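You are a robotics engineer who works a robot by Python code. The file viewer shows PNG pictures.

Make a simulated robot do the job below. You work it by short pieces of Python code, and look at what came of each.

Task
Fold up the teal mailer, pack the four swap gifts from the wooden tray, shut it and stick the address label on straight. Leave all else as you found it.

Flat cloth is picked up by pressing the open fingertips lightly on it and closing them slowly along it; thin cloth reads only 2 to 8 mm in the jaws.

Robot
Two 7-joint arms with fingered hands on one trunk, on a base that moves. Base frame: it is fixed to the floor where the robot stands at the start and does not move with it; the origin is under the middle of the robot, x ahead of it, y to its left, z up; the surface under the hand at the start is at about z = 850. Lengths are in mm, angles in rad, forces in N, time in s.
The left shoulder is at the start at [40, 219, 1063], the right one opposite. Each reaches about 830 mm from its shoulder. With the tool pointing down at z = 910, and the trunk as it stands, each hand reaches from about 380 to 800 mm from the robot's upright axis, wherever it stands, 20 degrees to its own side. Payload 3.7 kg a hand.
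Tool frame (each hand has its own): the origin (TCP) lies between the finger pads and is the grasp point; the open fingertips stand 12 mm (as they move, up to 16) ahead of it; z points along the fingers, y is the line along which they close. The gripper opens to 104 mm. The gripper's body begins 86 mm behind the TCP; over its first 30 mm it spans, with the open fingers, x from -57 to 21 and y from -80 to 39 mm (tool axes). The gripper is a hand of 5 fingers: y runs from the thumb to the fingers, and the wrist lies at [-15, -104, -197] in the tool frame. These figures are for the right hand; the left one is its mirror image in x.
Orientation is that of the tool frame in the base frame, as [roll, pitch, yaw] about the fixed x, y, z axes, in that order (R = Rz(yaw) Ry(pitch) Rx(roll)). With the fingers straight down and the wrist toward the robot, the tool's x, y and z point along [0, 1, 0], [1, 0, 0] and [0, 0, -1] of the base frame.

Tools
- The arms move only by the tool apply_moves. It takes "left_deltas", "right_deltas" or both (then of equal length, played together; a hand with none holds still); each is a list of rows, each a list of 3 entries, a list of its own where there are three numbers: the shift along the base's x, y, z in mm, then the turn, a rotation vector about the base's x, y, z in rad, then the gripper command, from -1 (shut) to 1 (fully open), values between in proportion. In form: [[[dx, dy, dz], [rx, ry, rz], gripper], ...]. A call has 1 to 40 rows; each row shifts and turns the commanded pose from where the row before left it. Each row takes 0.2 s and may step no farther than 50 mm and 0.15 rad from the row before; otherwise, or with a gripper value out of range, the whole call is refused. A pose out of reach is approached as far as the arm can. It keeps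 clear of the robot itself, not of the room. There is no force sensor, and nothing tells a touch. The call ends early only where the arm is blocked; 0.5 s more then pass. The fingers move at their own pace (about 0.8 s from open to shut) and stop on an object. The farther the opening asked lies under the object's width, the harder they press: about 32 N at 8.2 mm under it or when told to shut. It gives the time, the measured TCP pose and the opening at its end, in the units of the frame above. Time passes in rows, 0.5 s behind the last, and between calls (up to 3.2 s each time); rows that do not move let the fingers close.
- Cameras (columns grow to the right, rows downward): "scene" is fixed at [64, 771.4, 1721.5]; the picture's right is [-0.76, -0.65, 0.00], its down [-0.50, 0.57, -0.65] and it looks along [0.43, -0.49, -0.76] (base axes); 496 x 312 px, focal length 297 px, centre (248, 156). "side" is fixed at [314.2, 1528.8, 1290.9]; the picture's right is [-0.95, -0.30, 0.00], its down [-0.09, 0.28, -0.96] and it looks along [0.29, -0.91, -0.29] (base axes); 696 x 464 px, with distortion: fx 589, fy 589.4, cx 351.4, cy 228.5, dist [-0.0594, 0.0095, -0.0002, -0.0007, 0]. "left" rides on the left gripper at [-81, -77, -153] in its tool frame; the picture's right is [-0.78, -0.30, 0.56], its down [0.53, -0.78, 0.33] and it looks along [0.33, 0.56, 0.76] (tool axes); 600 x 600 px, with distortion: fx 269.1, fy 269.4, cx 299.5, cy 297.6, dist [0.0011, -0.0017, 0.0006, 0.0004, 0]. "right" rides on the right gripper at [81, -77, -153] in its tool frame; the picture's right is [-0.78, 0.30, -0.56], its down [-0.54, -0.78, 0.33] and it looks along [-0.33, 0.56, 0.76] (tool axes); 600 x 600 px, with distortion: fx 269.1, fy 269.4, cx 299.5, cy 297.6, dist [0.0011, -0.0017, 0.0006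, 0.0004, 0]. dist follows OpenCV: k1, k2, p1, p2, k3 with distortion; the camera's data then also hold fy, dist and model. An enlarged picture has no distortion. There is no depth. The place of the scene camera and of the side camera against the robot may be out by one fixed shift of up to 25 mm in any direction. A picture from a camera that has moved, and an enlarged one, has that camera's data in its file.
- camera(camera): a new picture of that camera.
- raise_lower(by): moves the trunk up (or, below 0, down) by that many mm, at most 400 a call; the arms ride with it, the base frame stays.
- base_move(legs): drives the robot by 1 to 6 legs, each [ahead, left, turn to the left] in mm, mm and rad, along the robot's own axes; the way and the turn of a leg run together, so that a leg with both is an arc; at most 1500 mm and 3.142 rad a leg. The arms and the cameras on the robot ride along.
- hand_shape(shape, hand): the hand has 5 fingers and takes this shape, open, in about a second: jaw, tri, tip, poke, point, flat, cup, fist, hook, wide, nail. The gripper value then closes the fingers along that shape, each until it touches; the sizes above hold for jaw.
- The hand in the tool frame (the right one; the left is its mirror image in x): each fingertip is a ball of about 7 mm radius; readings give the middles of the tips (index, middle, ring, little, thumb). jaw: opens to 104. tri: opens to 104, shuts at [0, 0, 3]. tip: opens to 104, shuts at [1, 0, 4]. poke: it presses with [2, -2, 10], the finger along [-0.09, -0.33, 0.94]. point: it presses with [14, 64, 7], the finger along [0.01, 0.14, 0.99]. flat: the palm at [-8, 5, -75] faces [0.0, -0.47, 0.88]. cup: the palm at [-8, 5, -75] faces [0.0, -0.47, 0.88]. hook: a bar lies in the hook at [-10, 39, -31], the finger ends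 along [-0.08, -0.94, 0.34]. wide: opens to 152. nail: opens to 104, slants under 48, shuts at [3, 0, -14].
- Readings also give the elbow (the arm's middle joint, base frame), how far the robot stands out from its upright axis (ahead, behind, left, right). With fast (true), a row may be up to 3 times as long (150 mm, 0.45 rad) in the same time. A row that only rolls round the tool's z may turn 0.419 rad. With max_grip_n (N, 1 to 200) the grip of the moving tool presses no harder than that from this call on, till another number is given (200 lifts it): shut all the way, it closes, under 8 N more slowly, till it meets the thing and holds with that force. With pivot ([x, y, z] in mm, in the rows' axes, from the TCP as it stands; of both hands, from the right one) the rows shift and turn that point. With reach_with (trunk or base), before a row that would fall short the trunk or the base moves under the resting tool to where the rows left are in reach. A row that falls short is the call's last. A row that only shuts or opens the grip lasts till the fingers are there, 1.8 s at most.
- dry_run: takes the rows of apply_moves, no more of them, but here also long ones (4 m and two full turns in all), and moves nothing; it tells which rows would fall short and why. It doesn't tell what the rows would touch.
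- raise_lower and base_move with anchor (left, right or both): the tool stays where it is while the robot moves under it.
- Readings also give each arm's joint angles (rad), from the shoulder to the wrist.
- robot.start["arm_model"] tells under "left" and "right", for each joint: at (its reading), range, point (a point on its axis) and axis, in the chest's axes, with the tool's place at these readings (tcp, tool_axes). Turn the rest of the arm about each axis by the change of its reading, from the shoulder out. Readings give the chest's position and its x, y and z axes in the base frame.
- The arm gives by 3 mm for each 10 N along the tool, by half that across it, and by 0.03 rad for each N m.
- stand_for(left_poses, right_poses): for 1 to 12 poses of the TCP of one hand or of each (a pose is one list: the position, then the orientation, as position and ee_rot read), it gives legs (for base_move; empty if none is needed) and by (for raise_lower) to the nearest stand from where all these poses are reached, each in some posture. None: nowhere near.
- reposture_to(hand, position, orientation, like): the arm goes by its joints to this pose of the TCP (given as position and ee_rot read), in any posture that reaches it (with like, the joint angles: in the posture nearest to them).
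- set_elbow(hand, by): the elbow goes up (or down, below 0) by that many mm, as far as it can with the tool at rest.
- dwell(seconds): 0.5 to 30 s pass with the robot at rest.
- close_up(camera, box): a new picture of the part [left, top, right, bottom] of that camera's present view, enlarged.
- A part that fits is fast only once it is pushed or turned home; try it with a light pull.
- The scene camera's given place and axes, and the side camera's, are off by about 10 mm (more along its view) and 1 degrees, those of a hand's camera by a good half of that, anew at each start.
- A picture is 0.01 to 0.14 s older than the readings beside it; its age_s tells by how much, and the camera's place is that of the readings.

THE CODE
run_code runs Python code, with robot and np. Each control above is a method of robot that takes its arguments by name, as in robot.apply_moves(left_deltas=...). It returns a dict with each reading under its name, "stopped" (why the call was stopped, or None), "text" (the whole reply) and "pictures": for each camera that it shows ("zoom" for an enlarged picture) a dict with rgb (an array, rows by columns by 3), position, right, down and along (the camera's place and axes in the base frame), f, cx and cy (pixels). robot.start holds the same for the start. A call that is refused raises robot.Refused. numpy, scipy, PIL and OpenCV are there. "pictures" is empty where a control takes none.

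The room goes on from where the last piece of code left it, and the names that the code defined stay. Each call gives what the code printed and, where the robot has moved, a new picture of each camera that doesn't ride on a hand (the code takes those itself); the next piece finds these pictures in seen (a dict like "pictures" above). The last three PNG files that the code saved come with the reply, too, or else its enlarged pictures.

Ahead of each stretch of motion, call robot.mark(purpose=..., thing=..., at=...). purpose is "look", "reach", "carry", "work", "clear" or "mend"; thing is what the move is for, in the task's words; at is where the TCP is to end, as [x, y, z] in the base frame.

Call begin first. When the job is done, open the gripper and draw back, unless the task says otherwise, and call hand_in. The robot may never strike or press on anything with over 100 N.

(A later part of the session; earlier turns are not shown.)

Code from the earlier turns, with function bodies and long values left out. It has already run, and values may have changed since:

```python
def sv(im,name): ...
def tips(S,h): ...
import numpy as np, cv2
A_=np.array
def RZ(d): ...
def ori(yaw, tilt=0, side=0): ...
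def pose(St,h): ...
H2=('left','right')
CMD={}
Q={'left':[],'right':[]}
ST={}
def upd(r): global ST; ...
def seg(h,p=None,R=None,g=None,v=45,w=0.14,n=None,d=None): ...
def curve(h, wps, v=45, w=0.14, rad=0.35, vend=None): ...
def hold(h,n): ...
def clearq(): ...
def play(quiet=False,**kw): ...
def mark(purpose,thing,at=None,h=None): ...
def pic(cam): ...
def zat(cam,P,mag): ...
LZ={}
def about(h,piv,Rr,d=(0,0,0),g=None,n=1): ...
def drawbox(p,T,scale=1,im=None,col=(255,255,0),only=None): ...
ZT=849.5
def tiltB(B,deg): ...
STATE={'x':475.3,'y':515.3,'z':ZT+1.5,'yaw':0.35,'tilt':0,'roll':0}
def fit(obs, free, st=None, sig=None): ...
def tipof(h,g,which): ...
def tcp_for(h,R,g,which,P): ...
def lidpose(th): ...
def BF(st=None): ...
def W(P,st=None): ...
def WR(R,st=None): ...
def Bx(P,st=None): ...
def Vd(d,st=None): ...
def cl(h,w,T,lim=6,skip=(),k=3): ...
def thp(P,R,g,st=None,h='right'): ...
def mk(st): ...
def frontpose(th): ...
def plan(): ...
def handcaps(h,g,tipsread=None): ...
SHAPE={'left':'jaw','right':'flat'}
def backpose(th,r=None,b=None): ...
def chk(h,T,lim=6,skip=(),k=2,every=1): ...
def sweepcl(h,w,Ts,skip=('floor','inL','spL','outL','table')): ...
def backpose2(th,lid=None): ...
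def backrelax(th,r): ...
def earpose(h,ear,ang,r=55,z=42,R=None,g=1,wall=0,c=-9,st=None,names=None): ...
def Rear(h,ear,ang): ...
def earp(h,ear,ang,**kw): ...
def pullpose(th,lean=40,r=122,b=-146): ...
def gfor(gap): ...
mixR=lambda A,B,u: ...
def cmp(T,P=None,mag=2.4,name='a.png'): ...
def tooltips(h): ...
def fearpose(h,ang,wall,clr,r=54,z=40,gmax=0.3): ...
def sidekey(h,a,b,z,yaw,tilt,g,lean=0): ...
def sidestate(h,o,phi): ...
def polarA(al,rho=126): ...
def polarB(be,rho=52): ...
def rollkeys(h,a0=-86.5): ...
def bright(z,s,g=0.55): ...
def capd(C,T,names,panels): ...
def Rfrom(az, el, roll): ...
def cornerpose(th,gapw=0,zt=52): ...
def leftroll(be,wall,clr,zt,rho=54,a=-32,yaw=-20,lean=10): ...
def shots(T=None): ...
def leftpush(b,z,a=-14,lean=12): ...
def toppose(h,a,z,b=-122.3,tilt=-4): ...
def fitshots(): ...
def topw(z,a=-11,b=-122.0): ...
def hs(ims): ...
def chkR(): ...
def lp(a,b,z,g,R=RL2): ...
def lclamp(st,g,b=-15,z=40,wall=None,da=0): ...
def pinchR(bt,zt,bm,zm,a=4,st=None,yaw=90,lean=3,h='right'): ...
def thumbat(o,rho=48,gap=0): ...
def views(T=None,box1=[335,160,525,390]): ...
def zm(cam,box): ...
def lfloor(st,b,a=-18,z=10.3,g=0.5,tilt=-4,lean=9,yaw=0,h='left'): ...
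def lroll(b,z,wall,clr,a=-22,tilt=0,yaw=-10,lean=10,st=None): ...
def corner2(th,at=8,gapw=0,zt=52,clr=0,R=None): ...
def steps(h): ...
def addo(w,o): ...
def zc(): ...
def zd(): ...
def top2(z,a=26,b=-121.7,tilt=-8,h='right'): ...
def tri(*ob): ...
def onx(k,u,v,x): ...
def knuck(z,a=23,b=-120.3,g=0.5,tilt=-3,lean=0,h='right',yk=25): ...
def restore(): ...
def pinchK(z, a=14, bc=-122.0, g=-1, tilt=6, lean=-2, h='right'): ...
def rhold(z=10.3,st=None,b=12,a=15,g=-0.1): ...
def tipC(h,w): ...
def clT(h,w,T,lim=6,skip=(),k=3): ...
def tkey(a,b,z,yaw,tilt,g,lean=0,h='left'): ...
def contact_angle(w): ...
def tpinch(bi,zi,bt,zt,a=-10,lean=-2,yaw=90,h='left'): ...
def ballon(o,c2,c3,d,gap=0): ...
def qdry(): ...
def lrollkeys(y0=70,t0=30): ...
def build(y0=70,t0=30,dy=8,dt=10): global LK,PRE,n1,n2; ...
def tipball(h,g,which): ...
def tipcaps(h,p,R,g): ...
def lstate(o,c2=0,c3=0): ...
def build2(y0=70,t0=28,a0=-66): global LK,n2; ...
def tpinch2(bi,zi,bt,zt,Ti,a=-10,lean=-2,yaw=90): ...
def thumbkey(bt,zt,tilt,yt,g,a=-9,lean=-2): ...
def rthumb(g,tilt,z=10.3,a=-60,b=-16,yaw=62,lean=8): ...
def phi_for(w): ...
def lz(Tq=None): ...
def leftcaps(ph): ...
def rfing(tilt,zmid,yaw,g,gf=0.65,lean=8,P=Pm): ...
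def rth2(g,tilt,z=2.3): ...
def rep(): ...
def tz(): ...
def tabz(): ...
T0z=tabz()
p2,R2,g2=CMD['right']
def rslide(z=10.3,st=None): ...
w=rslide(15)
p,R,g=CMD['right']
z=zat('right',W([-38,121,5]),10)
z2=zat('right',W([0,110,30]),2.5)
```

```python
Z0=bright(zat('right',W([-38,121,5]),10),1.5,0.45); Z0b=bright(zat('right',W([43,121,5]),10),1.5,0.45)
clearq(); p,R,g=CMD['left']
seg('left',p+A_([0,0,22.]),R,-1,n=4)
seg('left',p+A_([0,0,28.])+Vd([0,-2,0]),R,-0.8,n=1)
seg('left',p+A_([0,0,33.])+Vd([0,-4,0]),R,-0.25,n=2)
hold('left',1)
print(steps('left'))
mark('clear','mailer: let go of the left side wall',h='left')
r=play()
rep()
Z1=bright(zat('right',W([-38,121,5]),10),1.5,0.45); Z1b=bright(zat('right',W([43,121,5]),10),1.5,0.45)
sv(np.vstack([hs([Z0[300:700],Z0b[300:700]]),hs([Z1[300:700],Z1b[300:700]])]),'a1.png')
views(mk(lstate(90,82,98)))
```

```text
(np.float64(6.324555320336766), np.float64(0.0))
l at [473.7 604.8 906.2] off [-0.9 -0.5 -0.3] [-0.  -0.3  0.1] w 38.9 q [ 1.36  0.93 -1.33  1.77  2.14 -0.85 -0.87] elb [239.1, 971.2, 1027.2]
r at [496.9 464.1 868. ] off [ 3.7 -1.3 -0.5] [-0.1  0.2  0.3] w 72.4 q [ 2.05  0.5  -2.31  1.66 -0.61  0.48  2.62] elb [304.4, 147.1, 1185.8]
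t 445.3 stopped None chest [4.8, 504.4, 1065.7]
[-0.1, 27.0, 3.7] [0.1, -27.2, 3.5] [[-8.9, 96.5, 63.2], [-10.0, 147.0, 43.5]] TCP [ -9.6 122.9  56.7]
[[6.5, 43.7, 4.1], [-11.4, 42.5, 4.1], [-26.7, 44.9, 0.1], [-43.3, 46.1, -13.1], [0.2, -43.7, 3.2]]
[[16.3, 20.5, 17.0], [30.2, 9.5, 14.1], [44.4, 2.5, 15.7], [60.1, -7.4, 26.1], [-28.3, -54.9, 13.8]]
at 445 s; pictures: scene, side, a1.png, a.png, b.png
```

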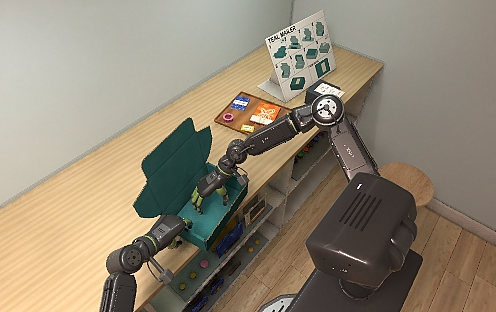

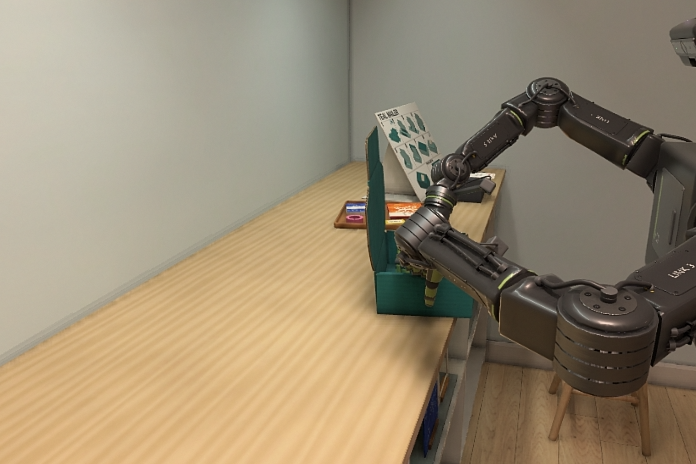

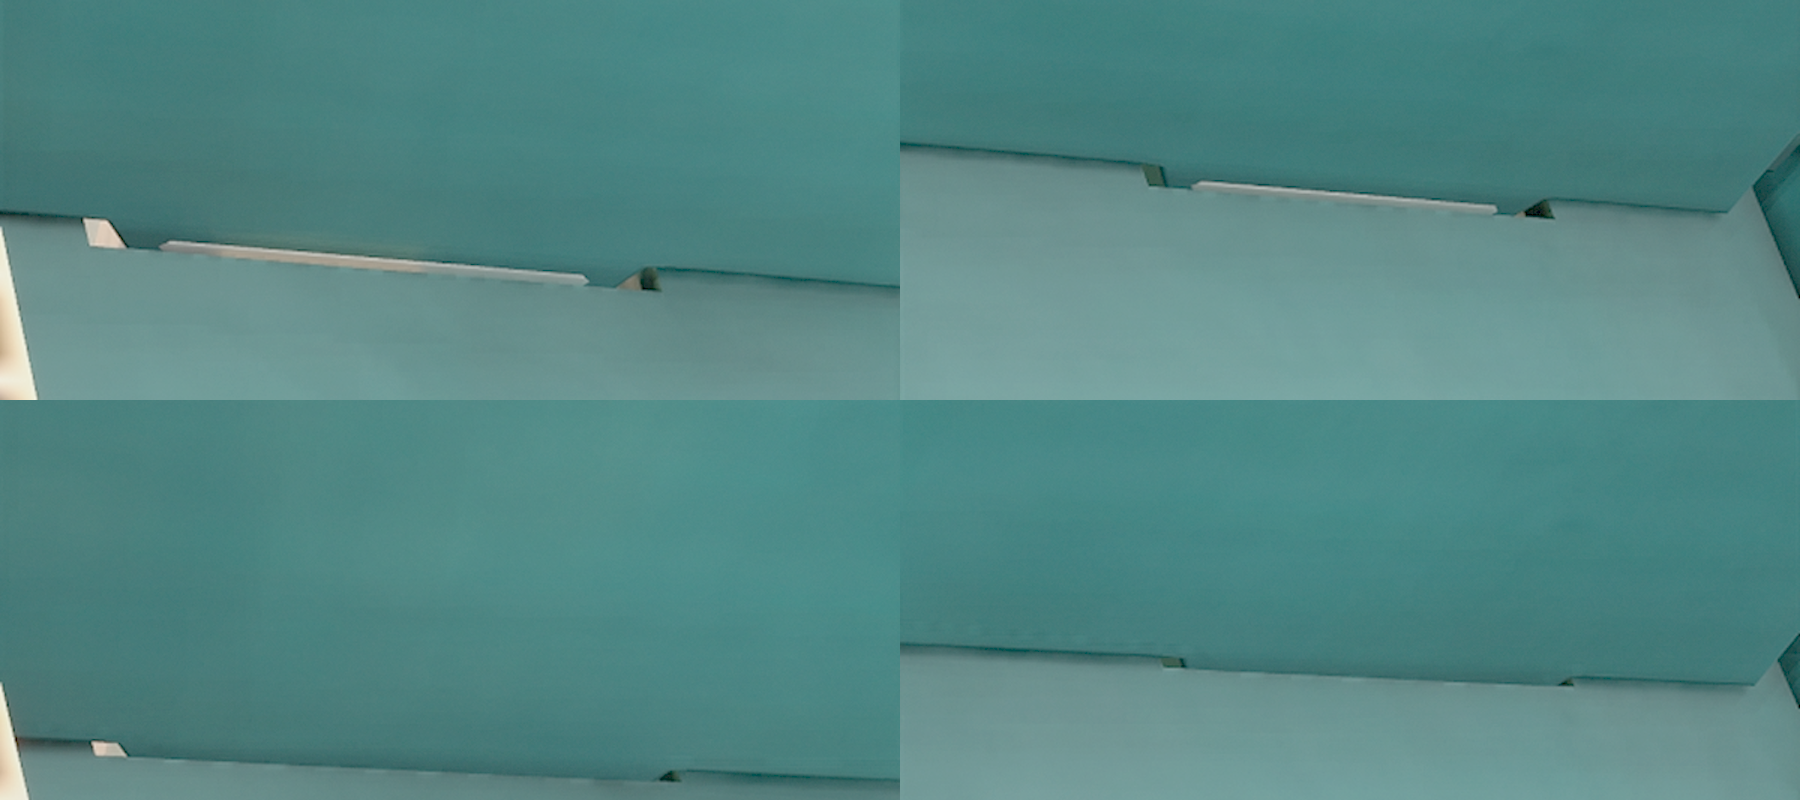

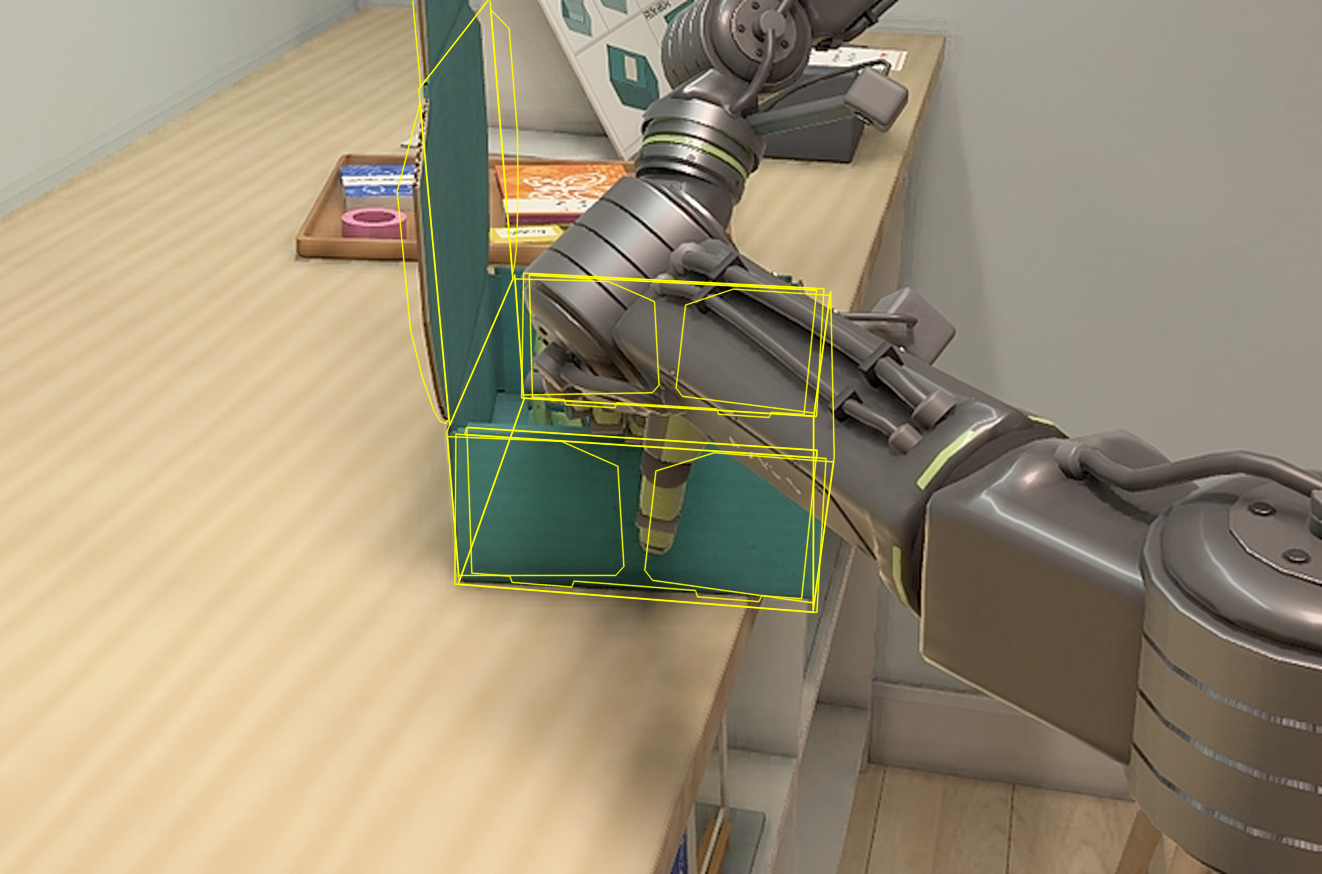

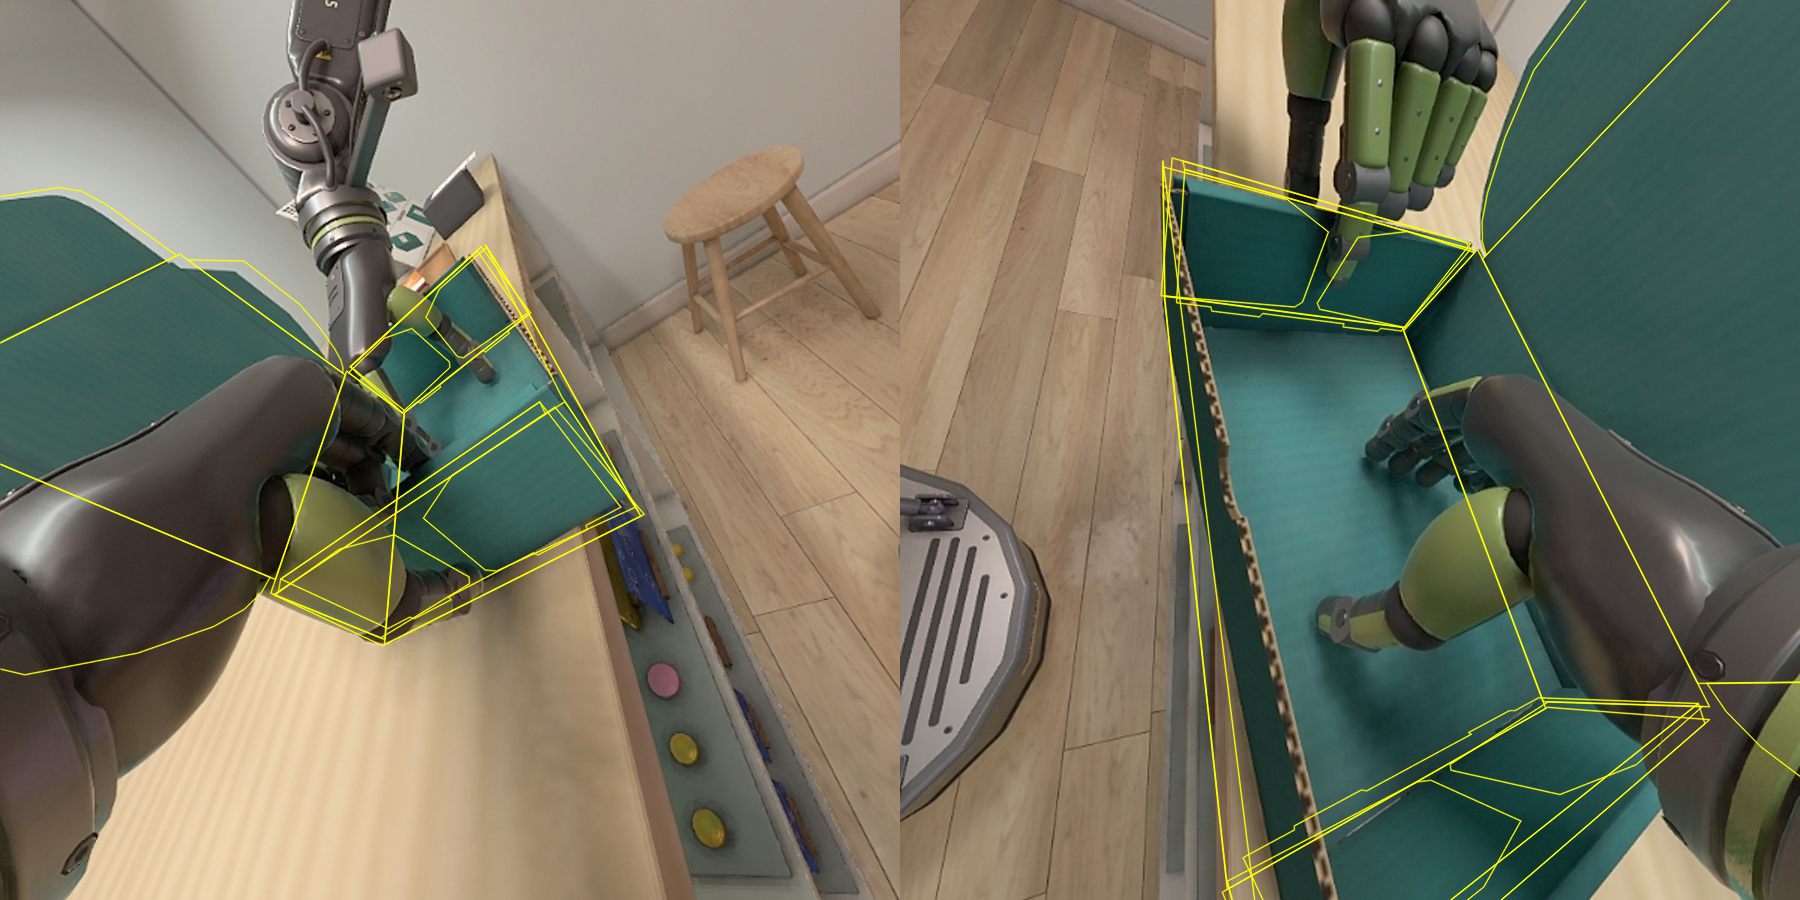

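```python
st=fit([('z1',459,577,'outL',83,125.7,-1.5),('z1',816,598,'outL',-83,125.7,-1.5),('z1',490,272,'back',156.4,-122.6,0),('z1',447,428,'back',156.4,122.6,0),('l',628,502,'outL',-83,125.7,-1.5),('l',556,384,'front',-156.4,122.6,0),('r',1166-900,181,'front',-156.4,122.6,0),('r',1478-900,250,'back',156.4,122.6,0),('r',1407-900,331,'floor',80,120),('r',1538-900,690,'floor',80,-119)],['x','y','yaw','front','back'],dict(lstate(90,82,98),yaw=10),sig={'front':2,'back':2})
STATE.update(st)
ims=[bright(zat('right',W([-43,-118,4]),10),1.5,0.45),bright(zat('right',W([43,-118,4]),10),1.5,0.45)]
ims2=[bright(zat('left',W([-43,-118,4]),10),1.5,0.45),bright(zat('left',W([43,-118,4]),10),1.5,0.45)]
sv(hs(ims),'a1.png'); sv(hs(ims2),'a2.png')
print(Bx(pic('right')['position']),Bx(pic('left')['position']))
```

```text
{'x': 505.3, 'y': 478.6, 'yaw': 9.7, 'front': 85.6, 'back': 85.3} res [3.7 2.3 0.5 0.9 3.  1.2 0.8 0.5 2.2 9.8]
[-115.04  -43.32  183.88] [-94.33 255.7  161.58]
at 445 s; pictures: a1.png, a2.png
```

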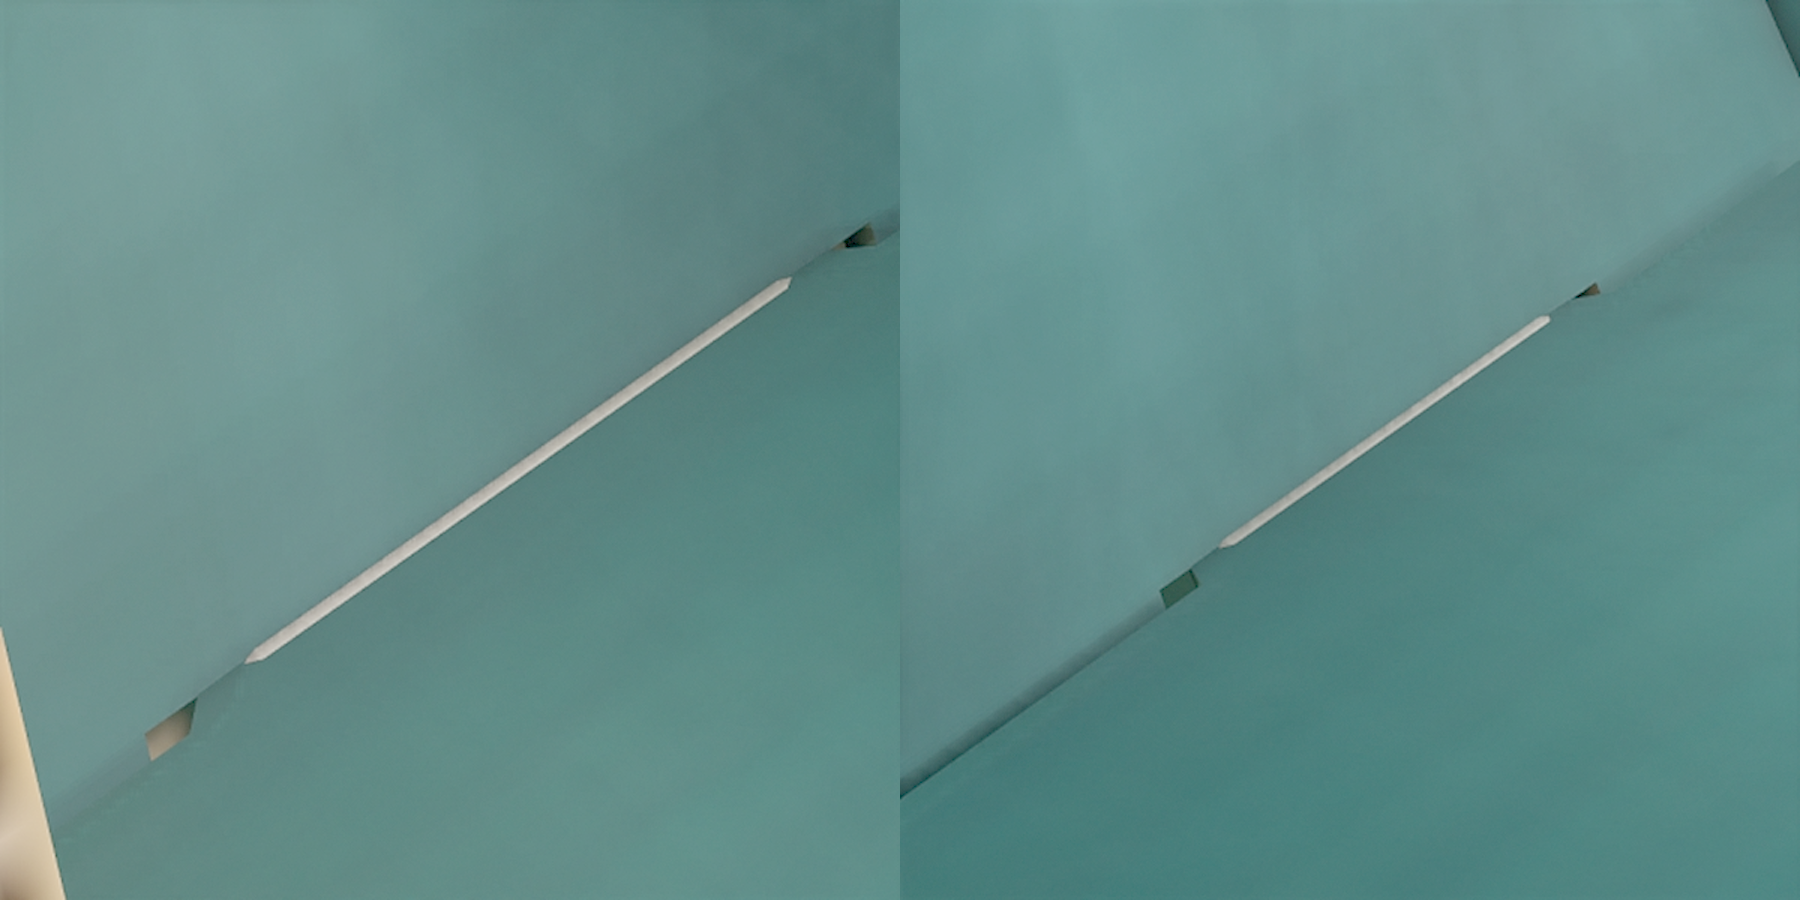

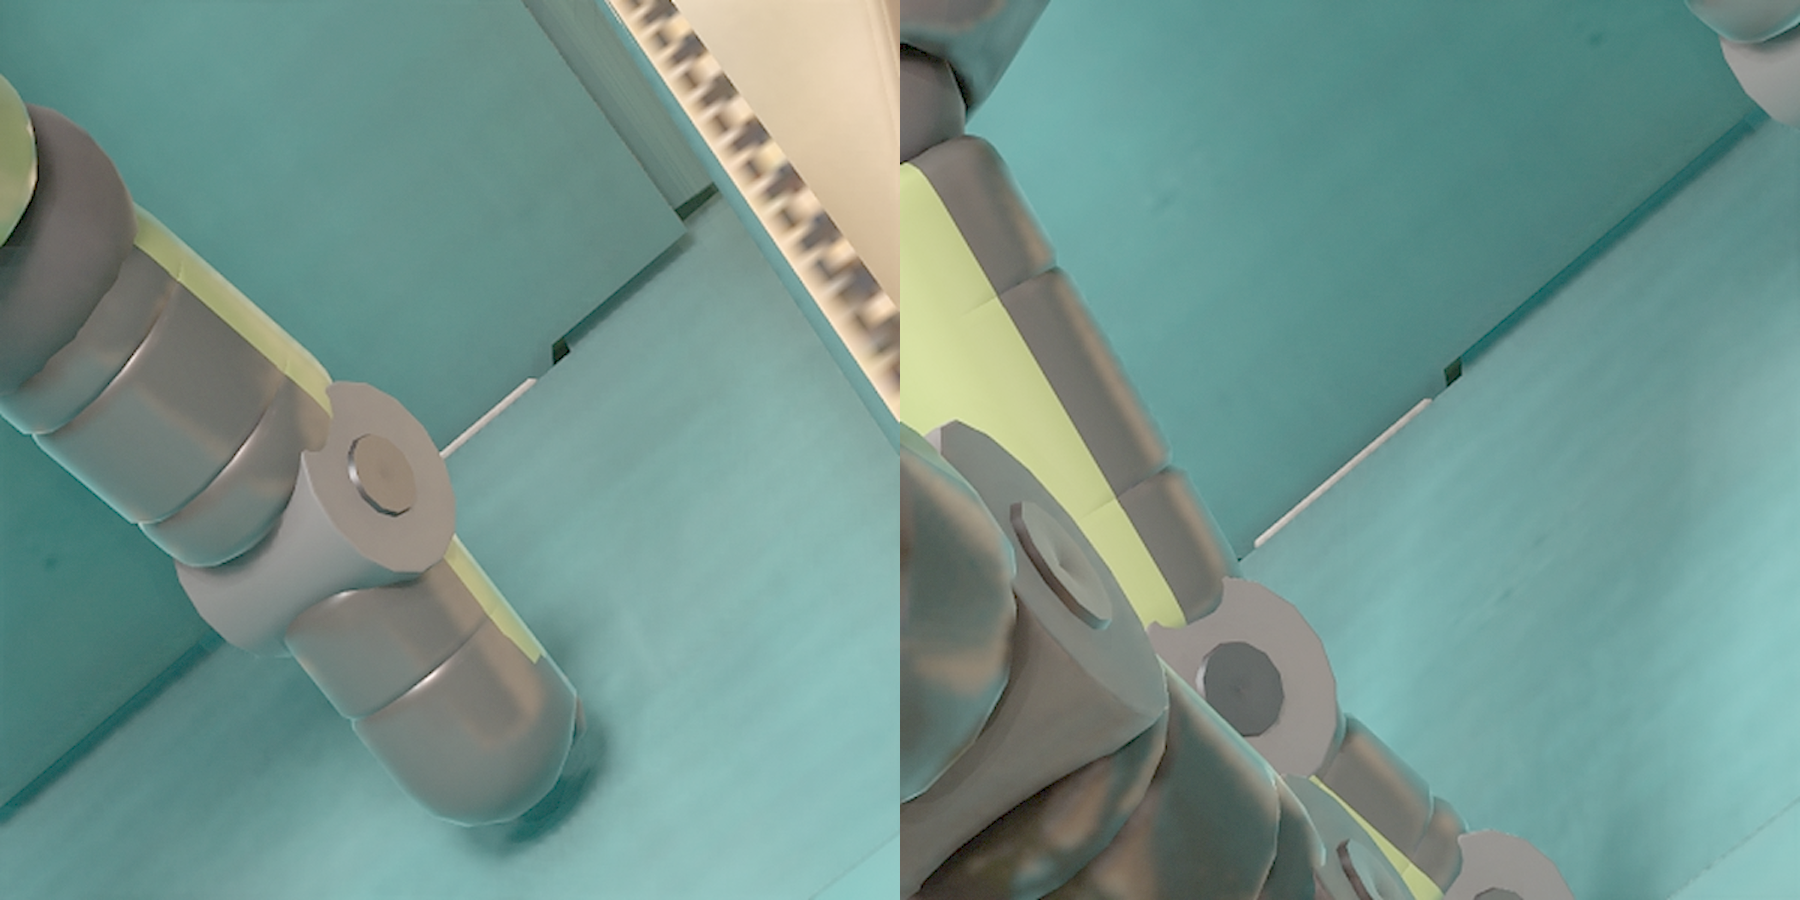

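```python
STATE.update(outL=90,spL=85,inL=95,feL=90,beL=90,outR=90,spR=80,inR=100)
st=fit([('z1',459,577,'outL',83,125.7,-1.5),('z1',816,598,'outL',-83,125.7,-1.5),('z1',490,272,'back',156.4,-122.6,0),('z1',447,428,'back',156.4,122.6,0),('l',628,502,'outL',-83,125.7,-1.5),('l',556,384,'front',-156.4,122.6,0),('r',1166-900,181,'front',-156.4,122.6,0),('r',1478-900,250,'back',156.4,122.6,0),('r',1407-900,331,'floor',80,120)],['x','y','yaw'],STATE)
STATE.update(st); T=mk(STATE)
clearq()
p,R,g=CMD['left']; PARK=(A_([400,890,1010.]),RZ(12)@R,0.6)
curve('left',[(p+A_([0,0,48.]),R,0.2),(p+A_([-15,70,85.]),mixR(R,PARK[1],0.3),0.5),PARK],v=34)
p2,R2,g2=CMD['right']; print(Bx(tips(ST,'right')).round(1))
seg('right',p2+A_([0,0,-10.]),R2,g2,n=3)
c0=A_([STATE['x'],STATE['y'],ZT]); about('right',c0,RZ(-STATE['yaw']-1),d=A_([598,478,ZT])-c0,n=7)
n=max(len(Q['left']),len(Q['right'])); print(len(Q['left']),len(Q['right']))
for h in H2: hold(h,n-len(Q[h]))
for w in Q['left'][:5]: print(w[0].round(0),clT('left',w,T,20))
print(steps('left'),steps('right'),qdry())
```

```text
{'x': 505.6, 'y': 478.5, 'yaw': 9.8} res [3.7 2.2 0.2 0.9 3.  1.4 0.6 0.5 2.2]
[[ 10.3  26.2  17. ]
 [ 23.6  14.5  14.1]
 [ 37.4   6.6  15.7]
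 [ 52.5  -4.1  26.1]
 [-38.4 -46.6  13.8]]
11 10
[475. 605. 938.] [(19.1, 'index', 'inL'), (19.2, 'index', 'spL')]
[471. 621. 963.] []
[465. 649. 978.] []
[459. 677. 989.] []
[451. 708. 994.] []
(np.float64(31.65414837149379), np.float64(0.024680523079026472)) (np.float64(12.914424284208653), np.float64(0.027025526305050257)) every row is in reach
at 445 s; pictures: scene, side
```

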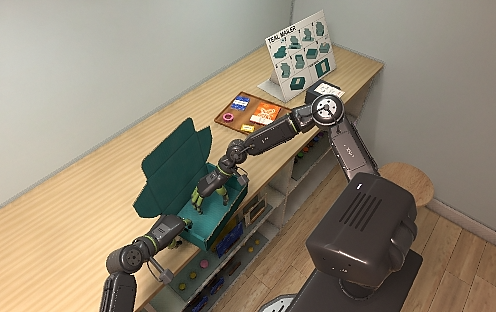

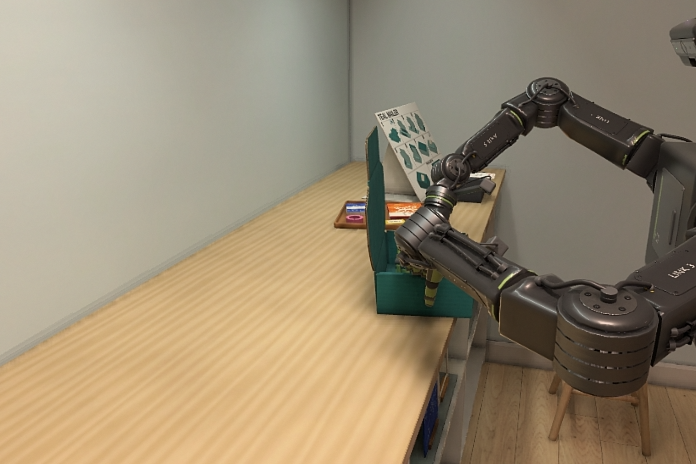

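```python
mark('carry','mailer: slide it square and fully onto the table',h='right')
r=play(max_grip_n=6)
STATE.update(x=597,y=478,yaw=0)
rep()
views(mk(STATE),box1=[290,150,480,330])
```

```text
l at [ 400.4  888.1 1012.7] off [ 0.4 -1.9  2.7] [ 0.2 -0.2 -0.1] w 85.8 q [ 1.37  1.52 -1.06  1.58  2.47 -1.39 -1.12] elb [70.9, 1041.1, 1074.0]
r at [587.5 467.1 865.2] off [ 4.1 -0.3  6.7] [-0.3  0.1  0.1] w 71.3 q [ 1.94  0.36 -2.29  1.29 -0.55  0.55  2.66] elb [332.5, 192.4, 1164.7]
t 448.6 stopped None chest [2.4, 505.4, 1068.8]
[-0.5, 49.1, 4.0] [0.5, -50.1, 4.0] [[-180.8, 365.6, 177.3], [-211.5, 452.8, 141.3]] TCP [-196.6  410.1  163.2]
[[6.0, 41.8, 3.9], [-10.9, 42.1, 3.0], [-26.7, 44.9, 0.1], [-41.9, 44.9, -12.4], [4.3, -44.8, 2.9]]
[[11.8, 25.7, 14.2], [25.1, 15.4, 12.5], [39.3, 7.4, 13.0], [52.3, -3.5, 23.0], [-41.3, -42.7, 12.0]]
at 449 s; pictures: scene, side, a.png, b.png
```

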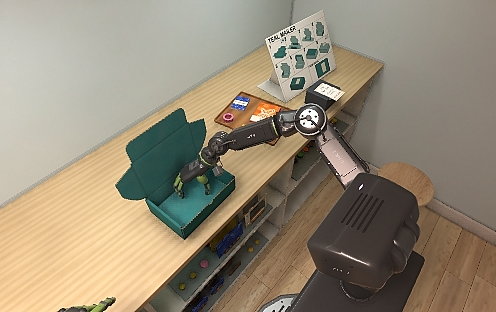

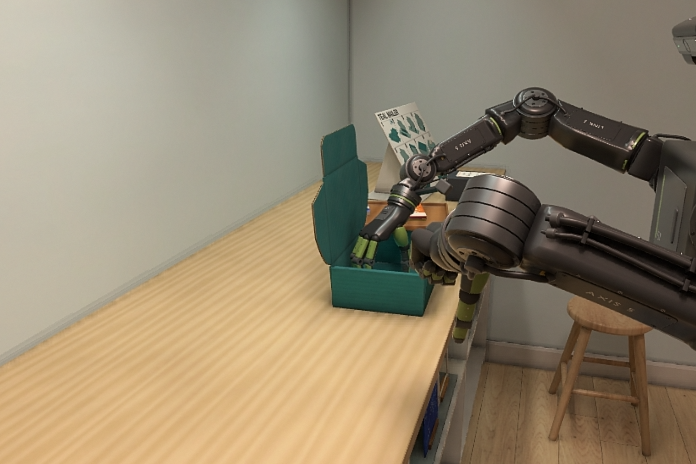

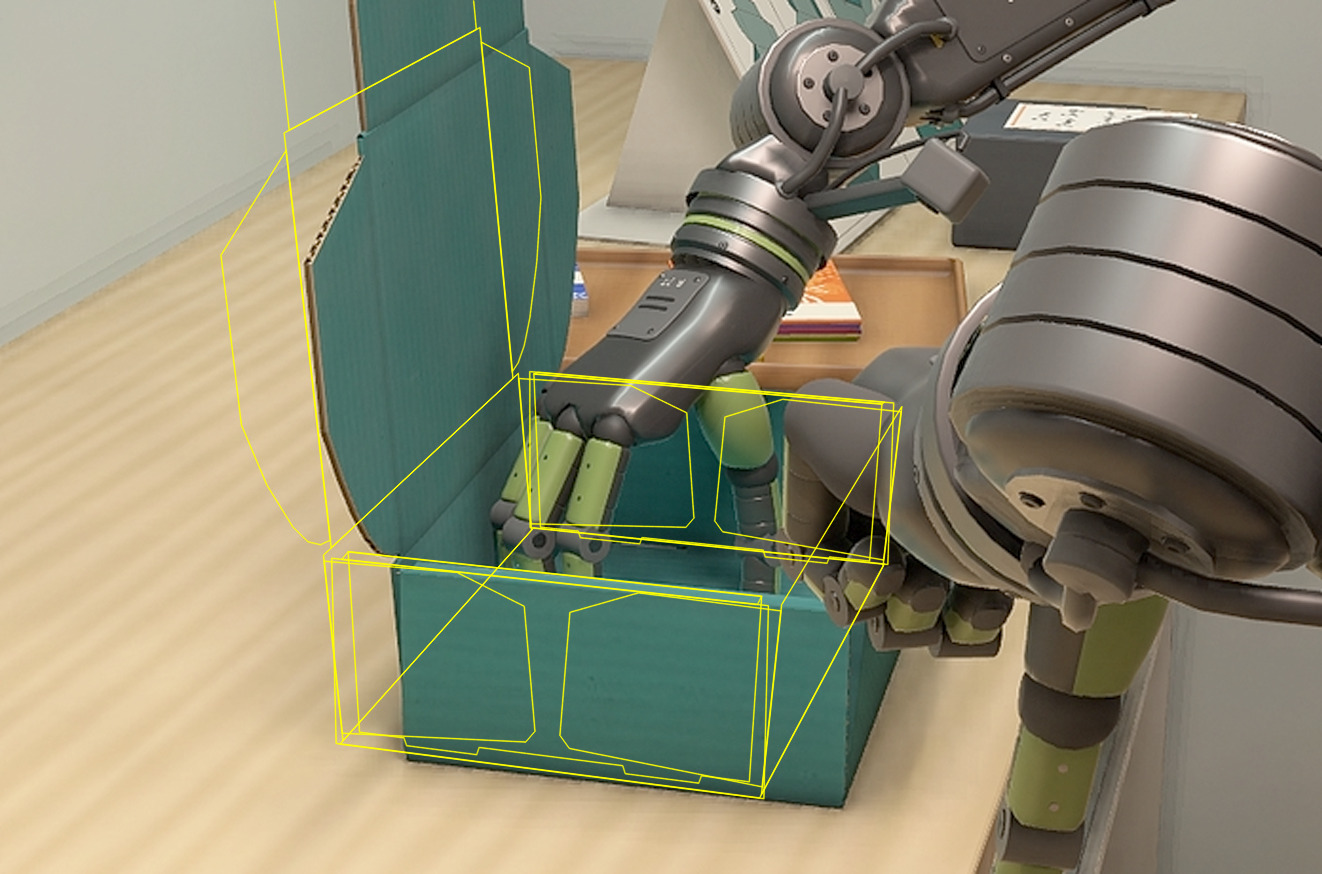

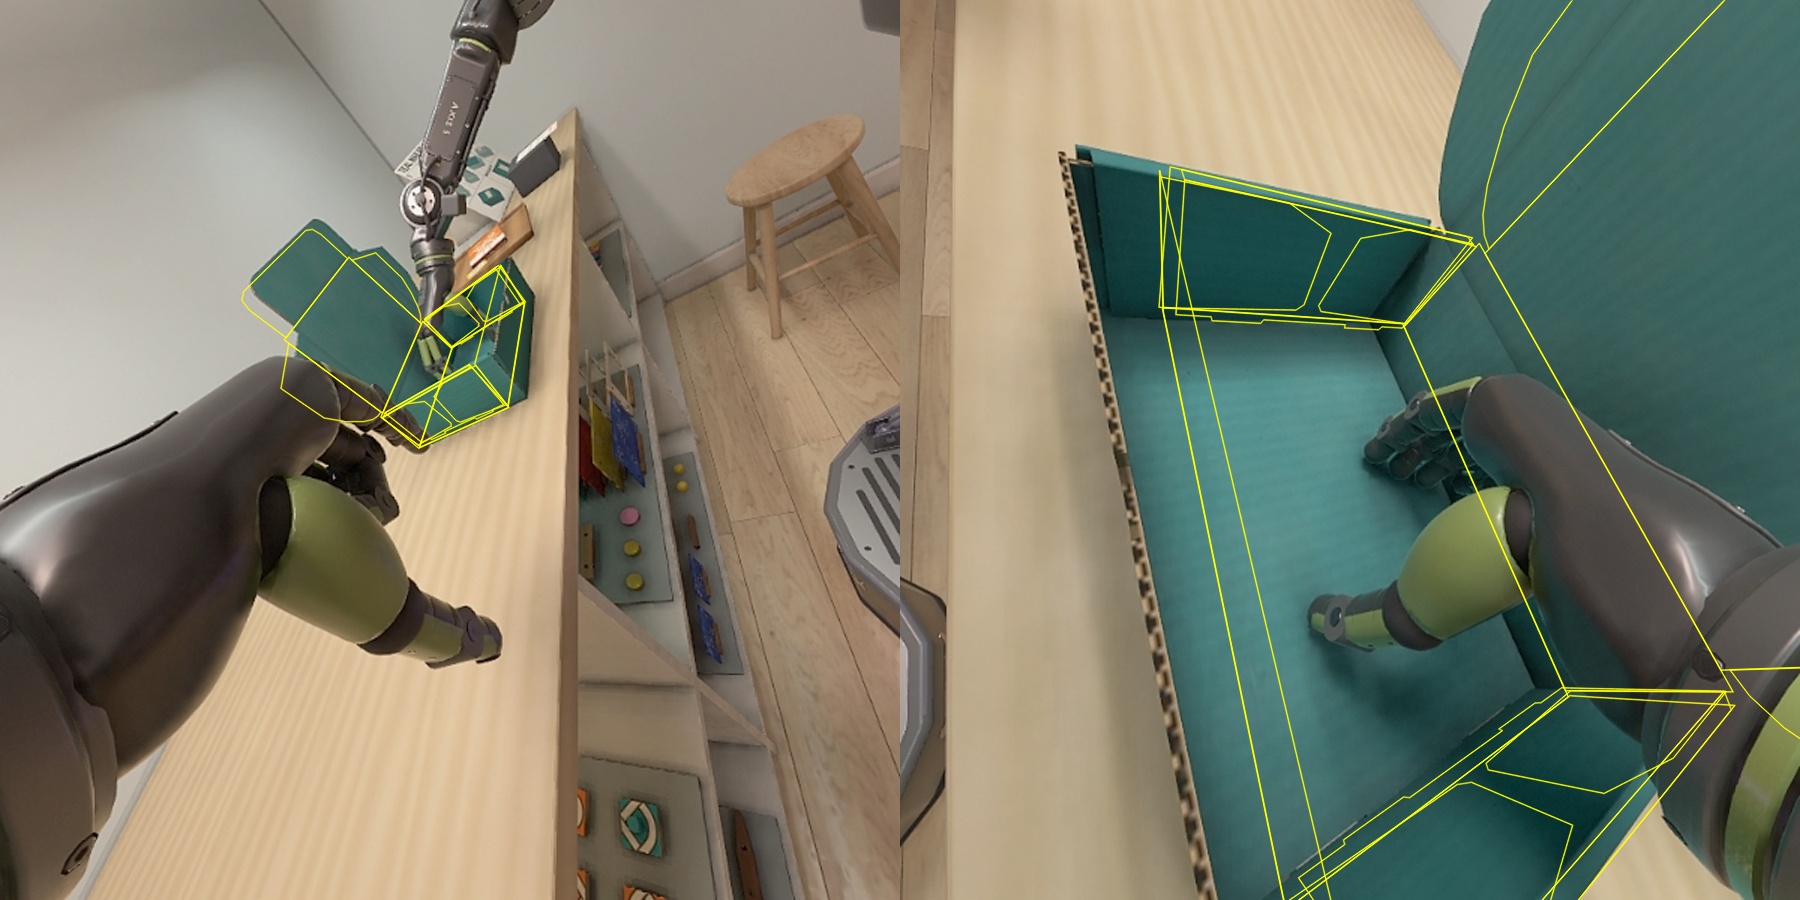

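```python
st=fit([('z1',408,762,'outL',83,125.7,-1.5),('z1',843,808,'outL',-83,125.7,-1.5),('z1',360,135,'lid',315.4,114.5,0),('z1',308,262,'flL',286,180,0),('z1',570,70,'flR',286,-180),('z1',526,28,'lid',315.4,-114.5),('z1',394,569,'back',156.4,122.6,0),('z1',848,609,'outL',-83,200.8,-1.5),('r',1063-900,153,'front',-156.4,122.6,0),('r',1077-900,147,'outL',-83,200.8,0),('r',1430-900,220,'outL',83,200.8,0),('r',1110-900,316,'inL',-76,280.6,-1.5),('r',1378-900,331,'inL',76,280.6,-1.5),('r',1535-900,688,'inR',76,-280.6,-1.5)],['x','y','yaw','lid','back','front'],dict(STATE,x=570),sig={'front':2,'back':1,'x':30})
STATE.update(st); T=mk(STATE)
print(Bx(tips(ST,'right')).round(1)); print(cl('right',(*pose(ST,'right'),0.4),T,20,skip=('floor','table'),k=4))
sv(drawbox(LZ['z1'][0],T,1.9,bright(LZ['z1'][0],1.9,0.7),only=['outL','lid','flL','flR','tuck','front','back']),'a.png')
```

```text
{'x': 572.9, 'y': 479.3, 'yaw': 2.5, 'lid': -0.1, 'back': 85.7, 'front': 85.4} res [2.  0.4 1.8 1.  1.1 1.4 0.7 1.6 0.1 0.6 1.7 1.  9.7 1.1]
[[ 36.9  22.9  14.2]
 [ 49.7  12.   12.5]
 [ 63.6   3.4  13. ]
 [ 76.1  -8.1  23. ]
 [-19.1 -43.2  12. ]]
[(-2.8, 'littleD', 'back'), (-1.8, 'little', 'back'), (-1.2, 'littleP', 'back'), (4.9, 'littleP', 'lid')]
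at 449 s; pictures: a.png
```

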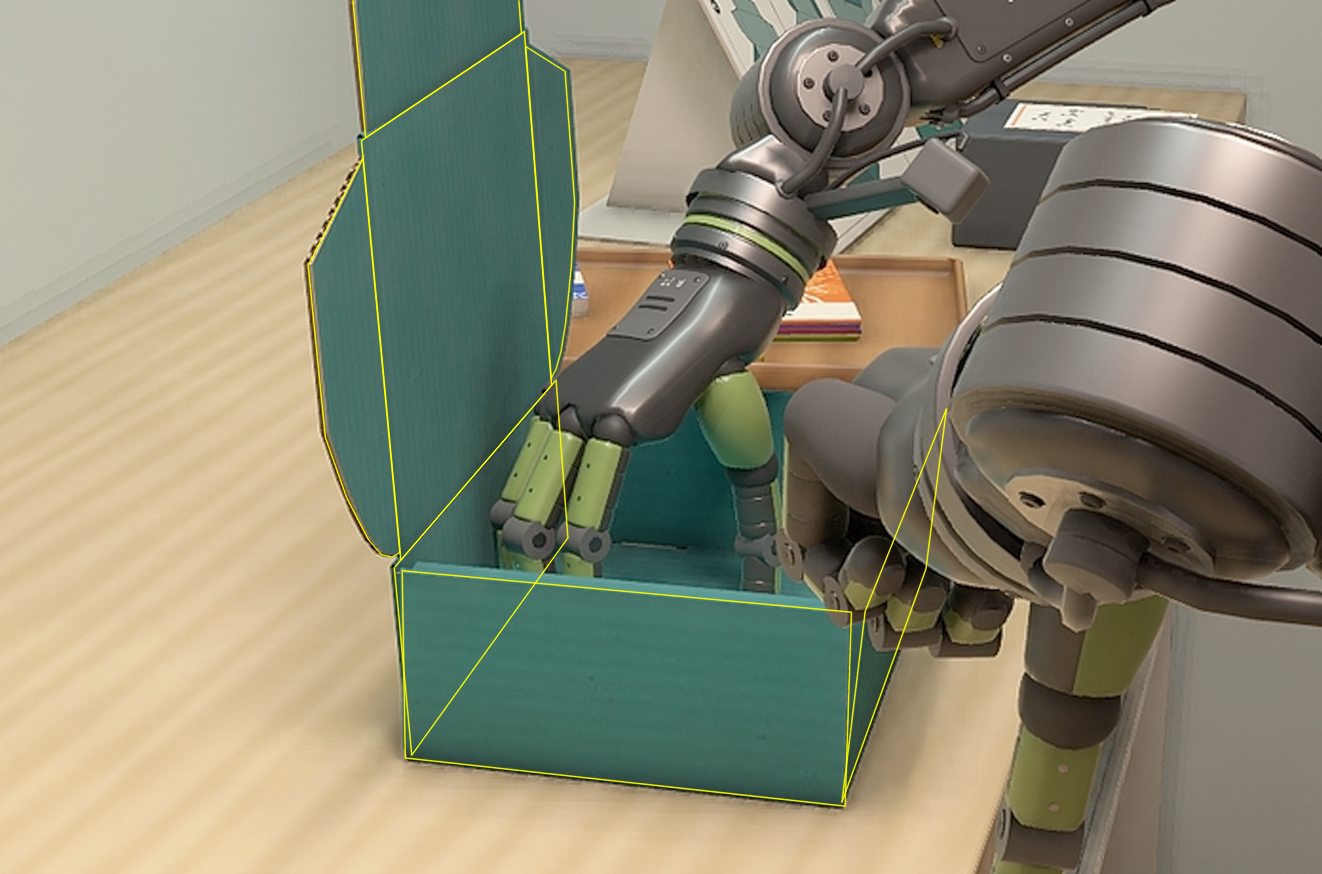

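```python
def rpin(z,g,a=-8,b=-122.6,tilt=20.5): return W([a,b,z]),WR(ori(90,tilt,-2)),float(g)
clearq(); p,R,g=CMD['right']; HV=rpin(112,0.4,b=-112)
curve('right',[(p+Vd([-8,-3,22]),R,0.4),(p+Vd([-20,-16,88]),mixR(R,HV[1],0.2),0.4),(0.5*(p+Vd([-20,-16,0]))+0.5*HV[0]+A_([0,0,62.]),mixR(R,HV[1],0.6),0.4),HV],v=30,w=0.13)
for w in Q['right']: print(w[0].round(0),cl('right',w,T,10))
print(cl('right',(HV[0],HV[1],1.0),T,20))
print(steps('right'),qdry())
```

```text
[575. 463. 886.] []
[570. 457. 913.] []
[565. 450. 941.] []
[565. 434. 957.] []
[566. 417. 966.] []
[567. 401. 969.] []
[569. 384. 966.] []
[570. 367. 962.] []
[]
(np.float64(28.834443365861503), np.float64(0.12495140437629959)) every row is in reach
at 449 s; pictures: scene, side
```

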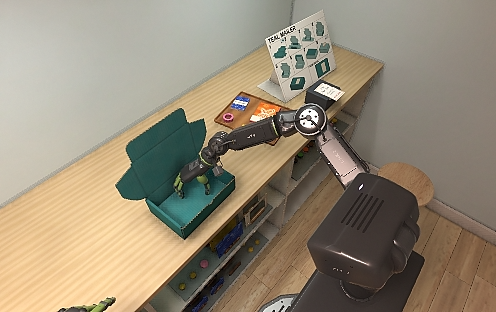

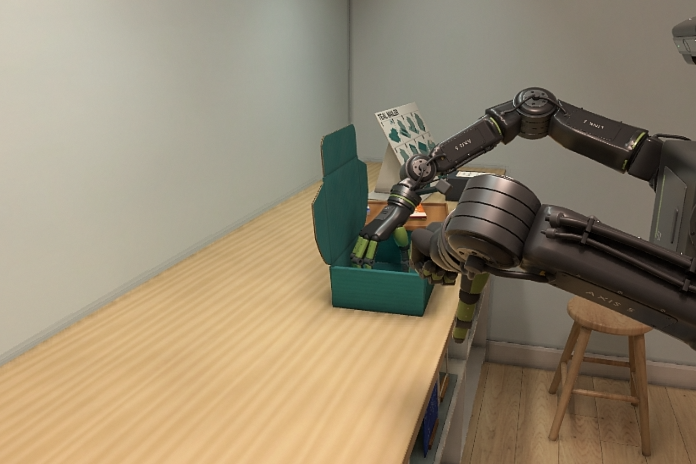

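```python
mark('reach','mailer: right side wall',h='right')
r=play(max_grip_n=18)
r=robot.hand_shape(shape='tip',hand='right'); upd(r); SHAPE['right']='tip'
CMD['right']=(CMD['right'][0],CMD['right'][1],1.0)
views(T,box1=[290,150,480,330])
RT0=bright(zat('side',W([43,-118,4]),38),1.2,0.55); sv(hs([RT0,bright(zat('side',W([-43,-118,4]),38),1.2,0.55)]),'a1.png')
```

```text
l at [ 400.5  887.5 1014. ] off [ 0.5 -2.5  4. ] [ 0.2 -0.1  0.1] w 85.8 q [ 1.38  1.52 -1.05  1.58  2.47 -1.4  -1.1 ] elb [71.8, 1040.2, 1064.6]
r at [570.2 365.6 961.9] off [ 0.5 -1.5  0.4] [ 0.1  0.3 -0.1] w 72.8 q [ 1.78  0.65 -1.83  1.04 -0.38  1.26  1.71] elb [306.0, 110.2, 1113.9]
t 451.4 stopped None chest [4.2, 504.8, 1063.2]
at 452 s; pictures: scene, side, a.png, b.png, a1.png
```

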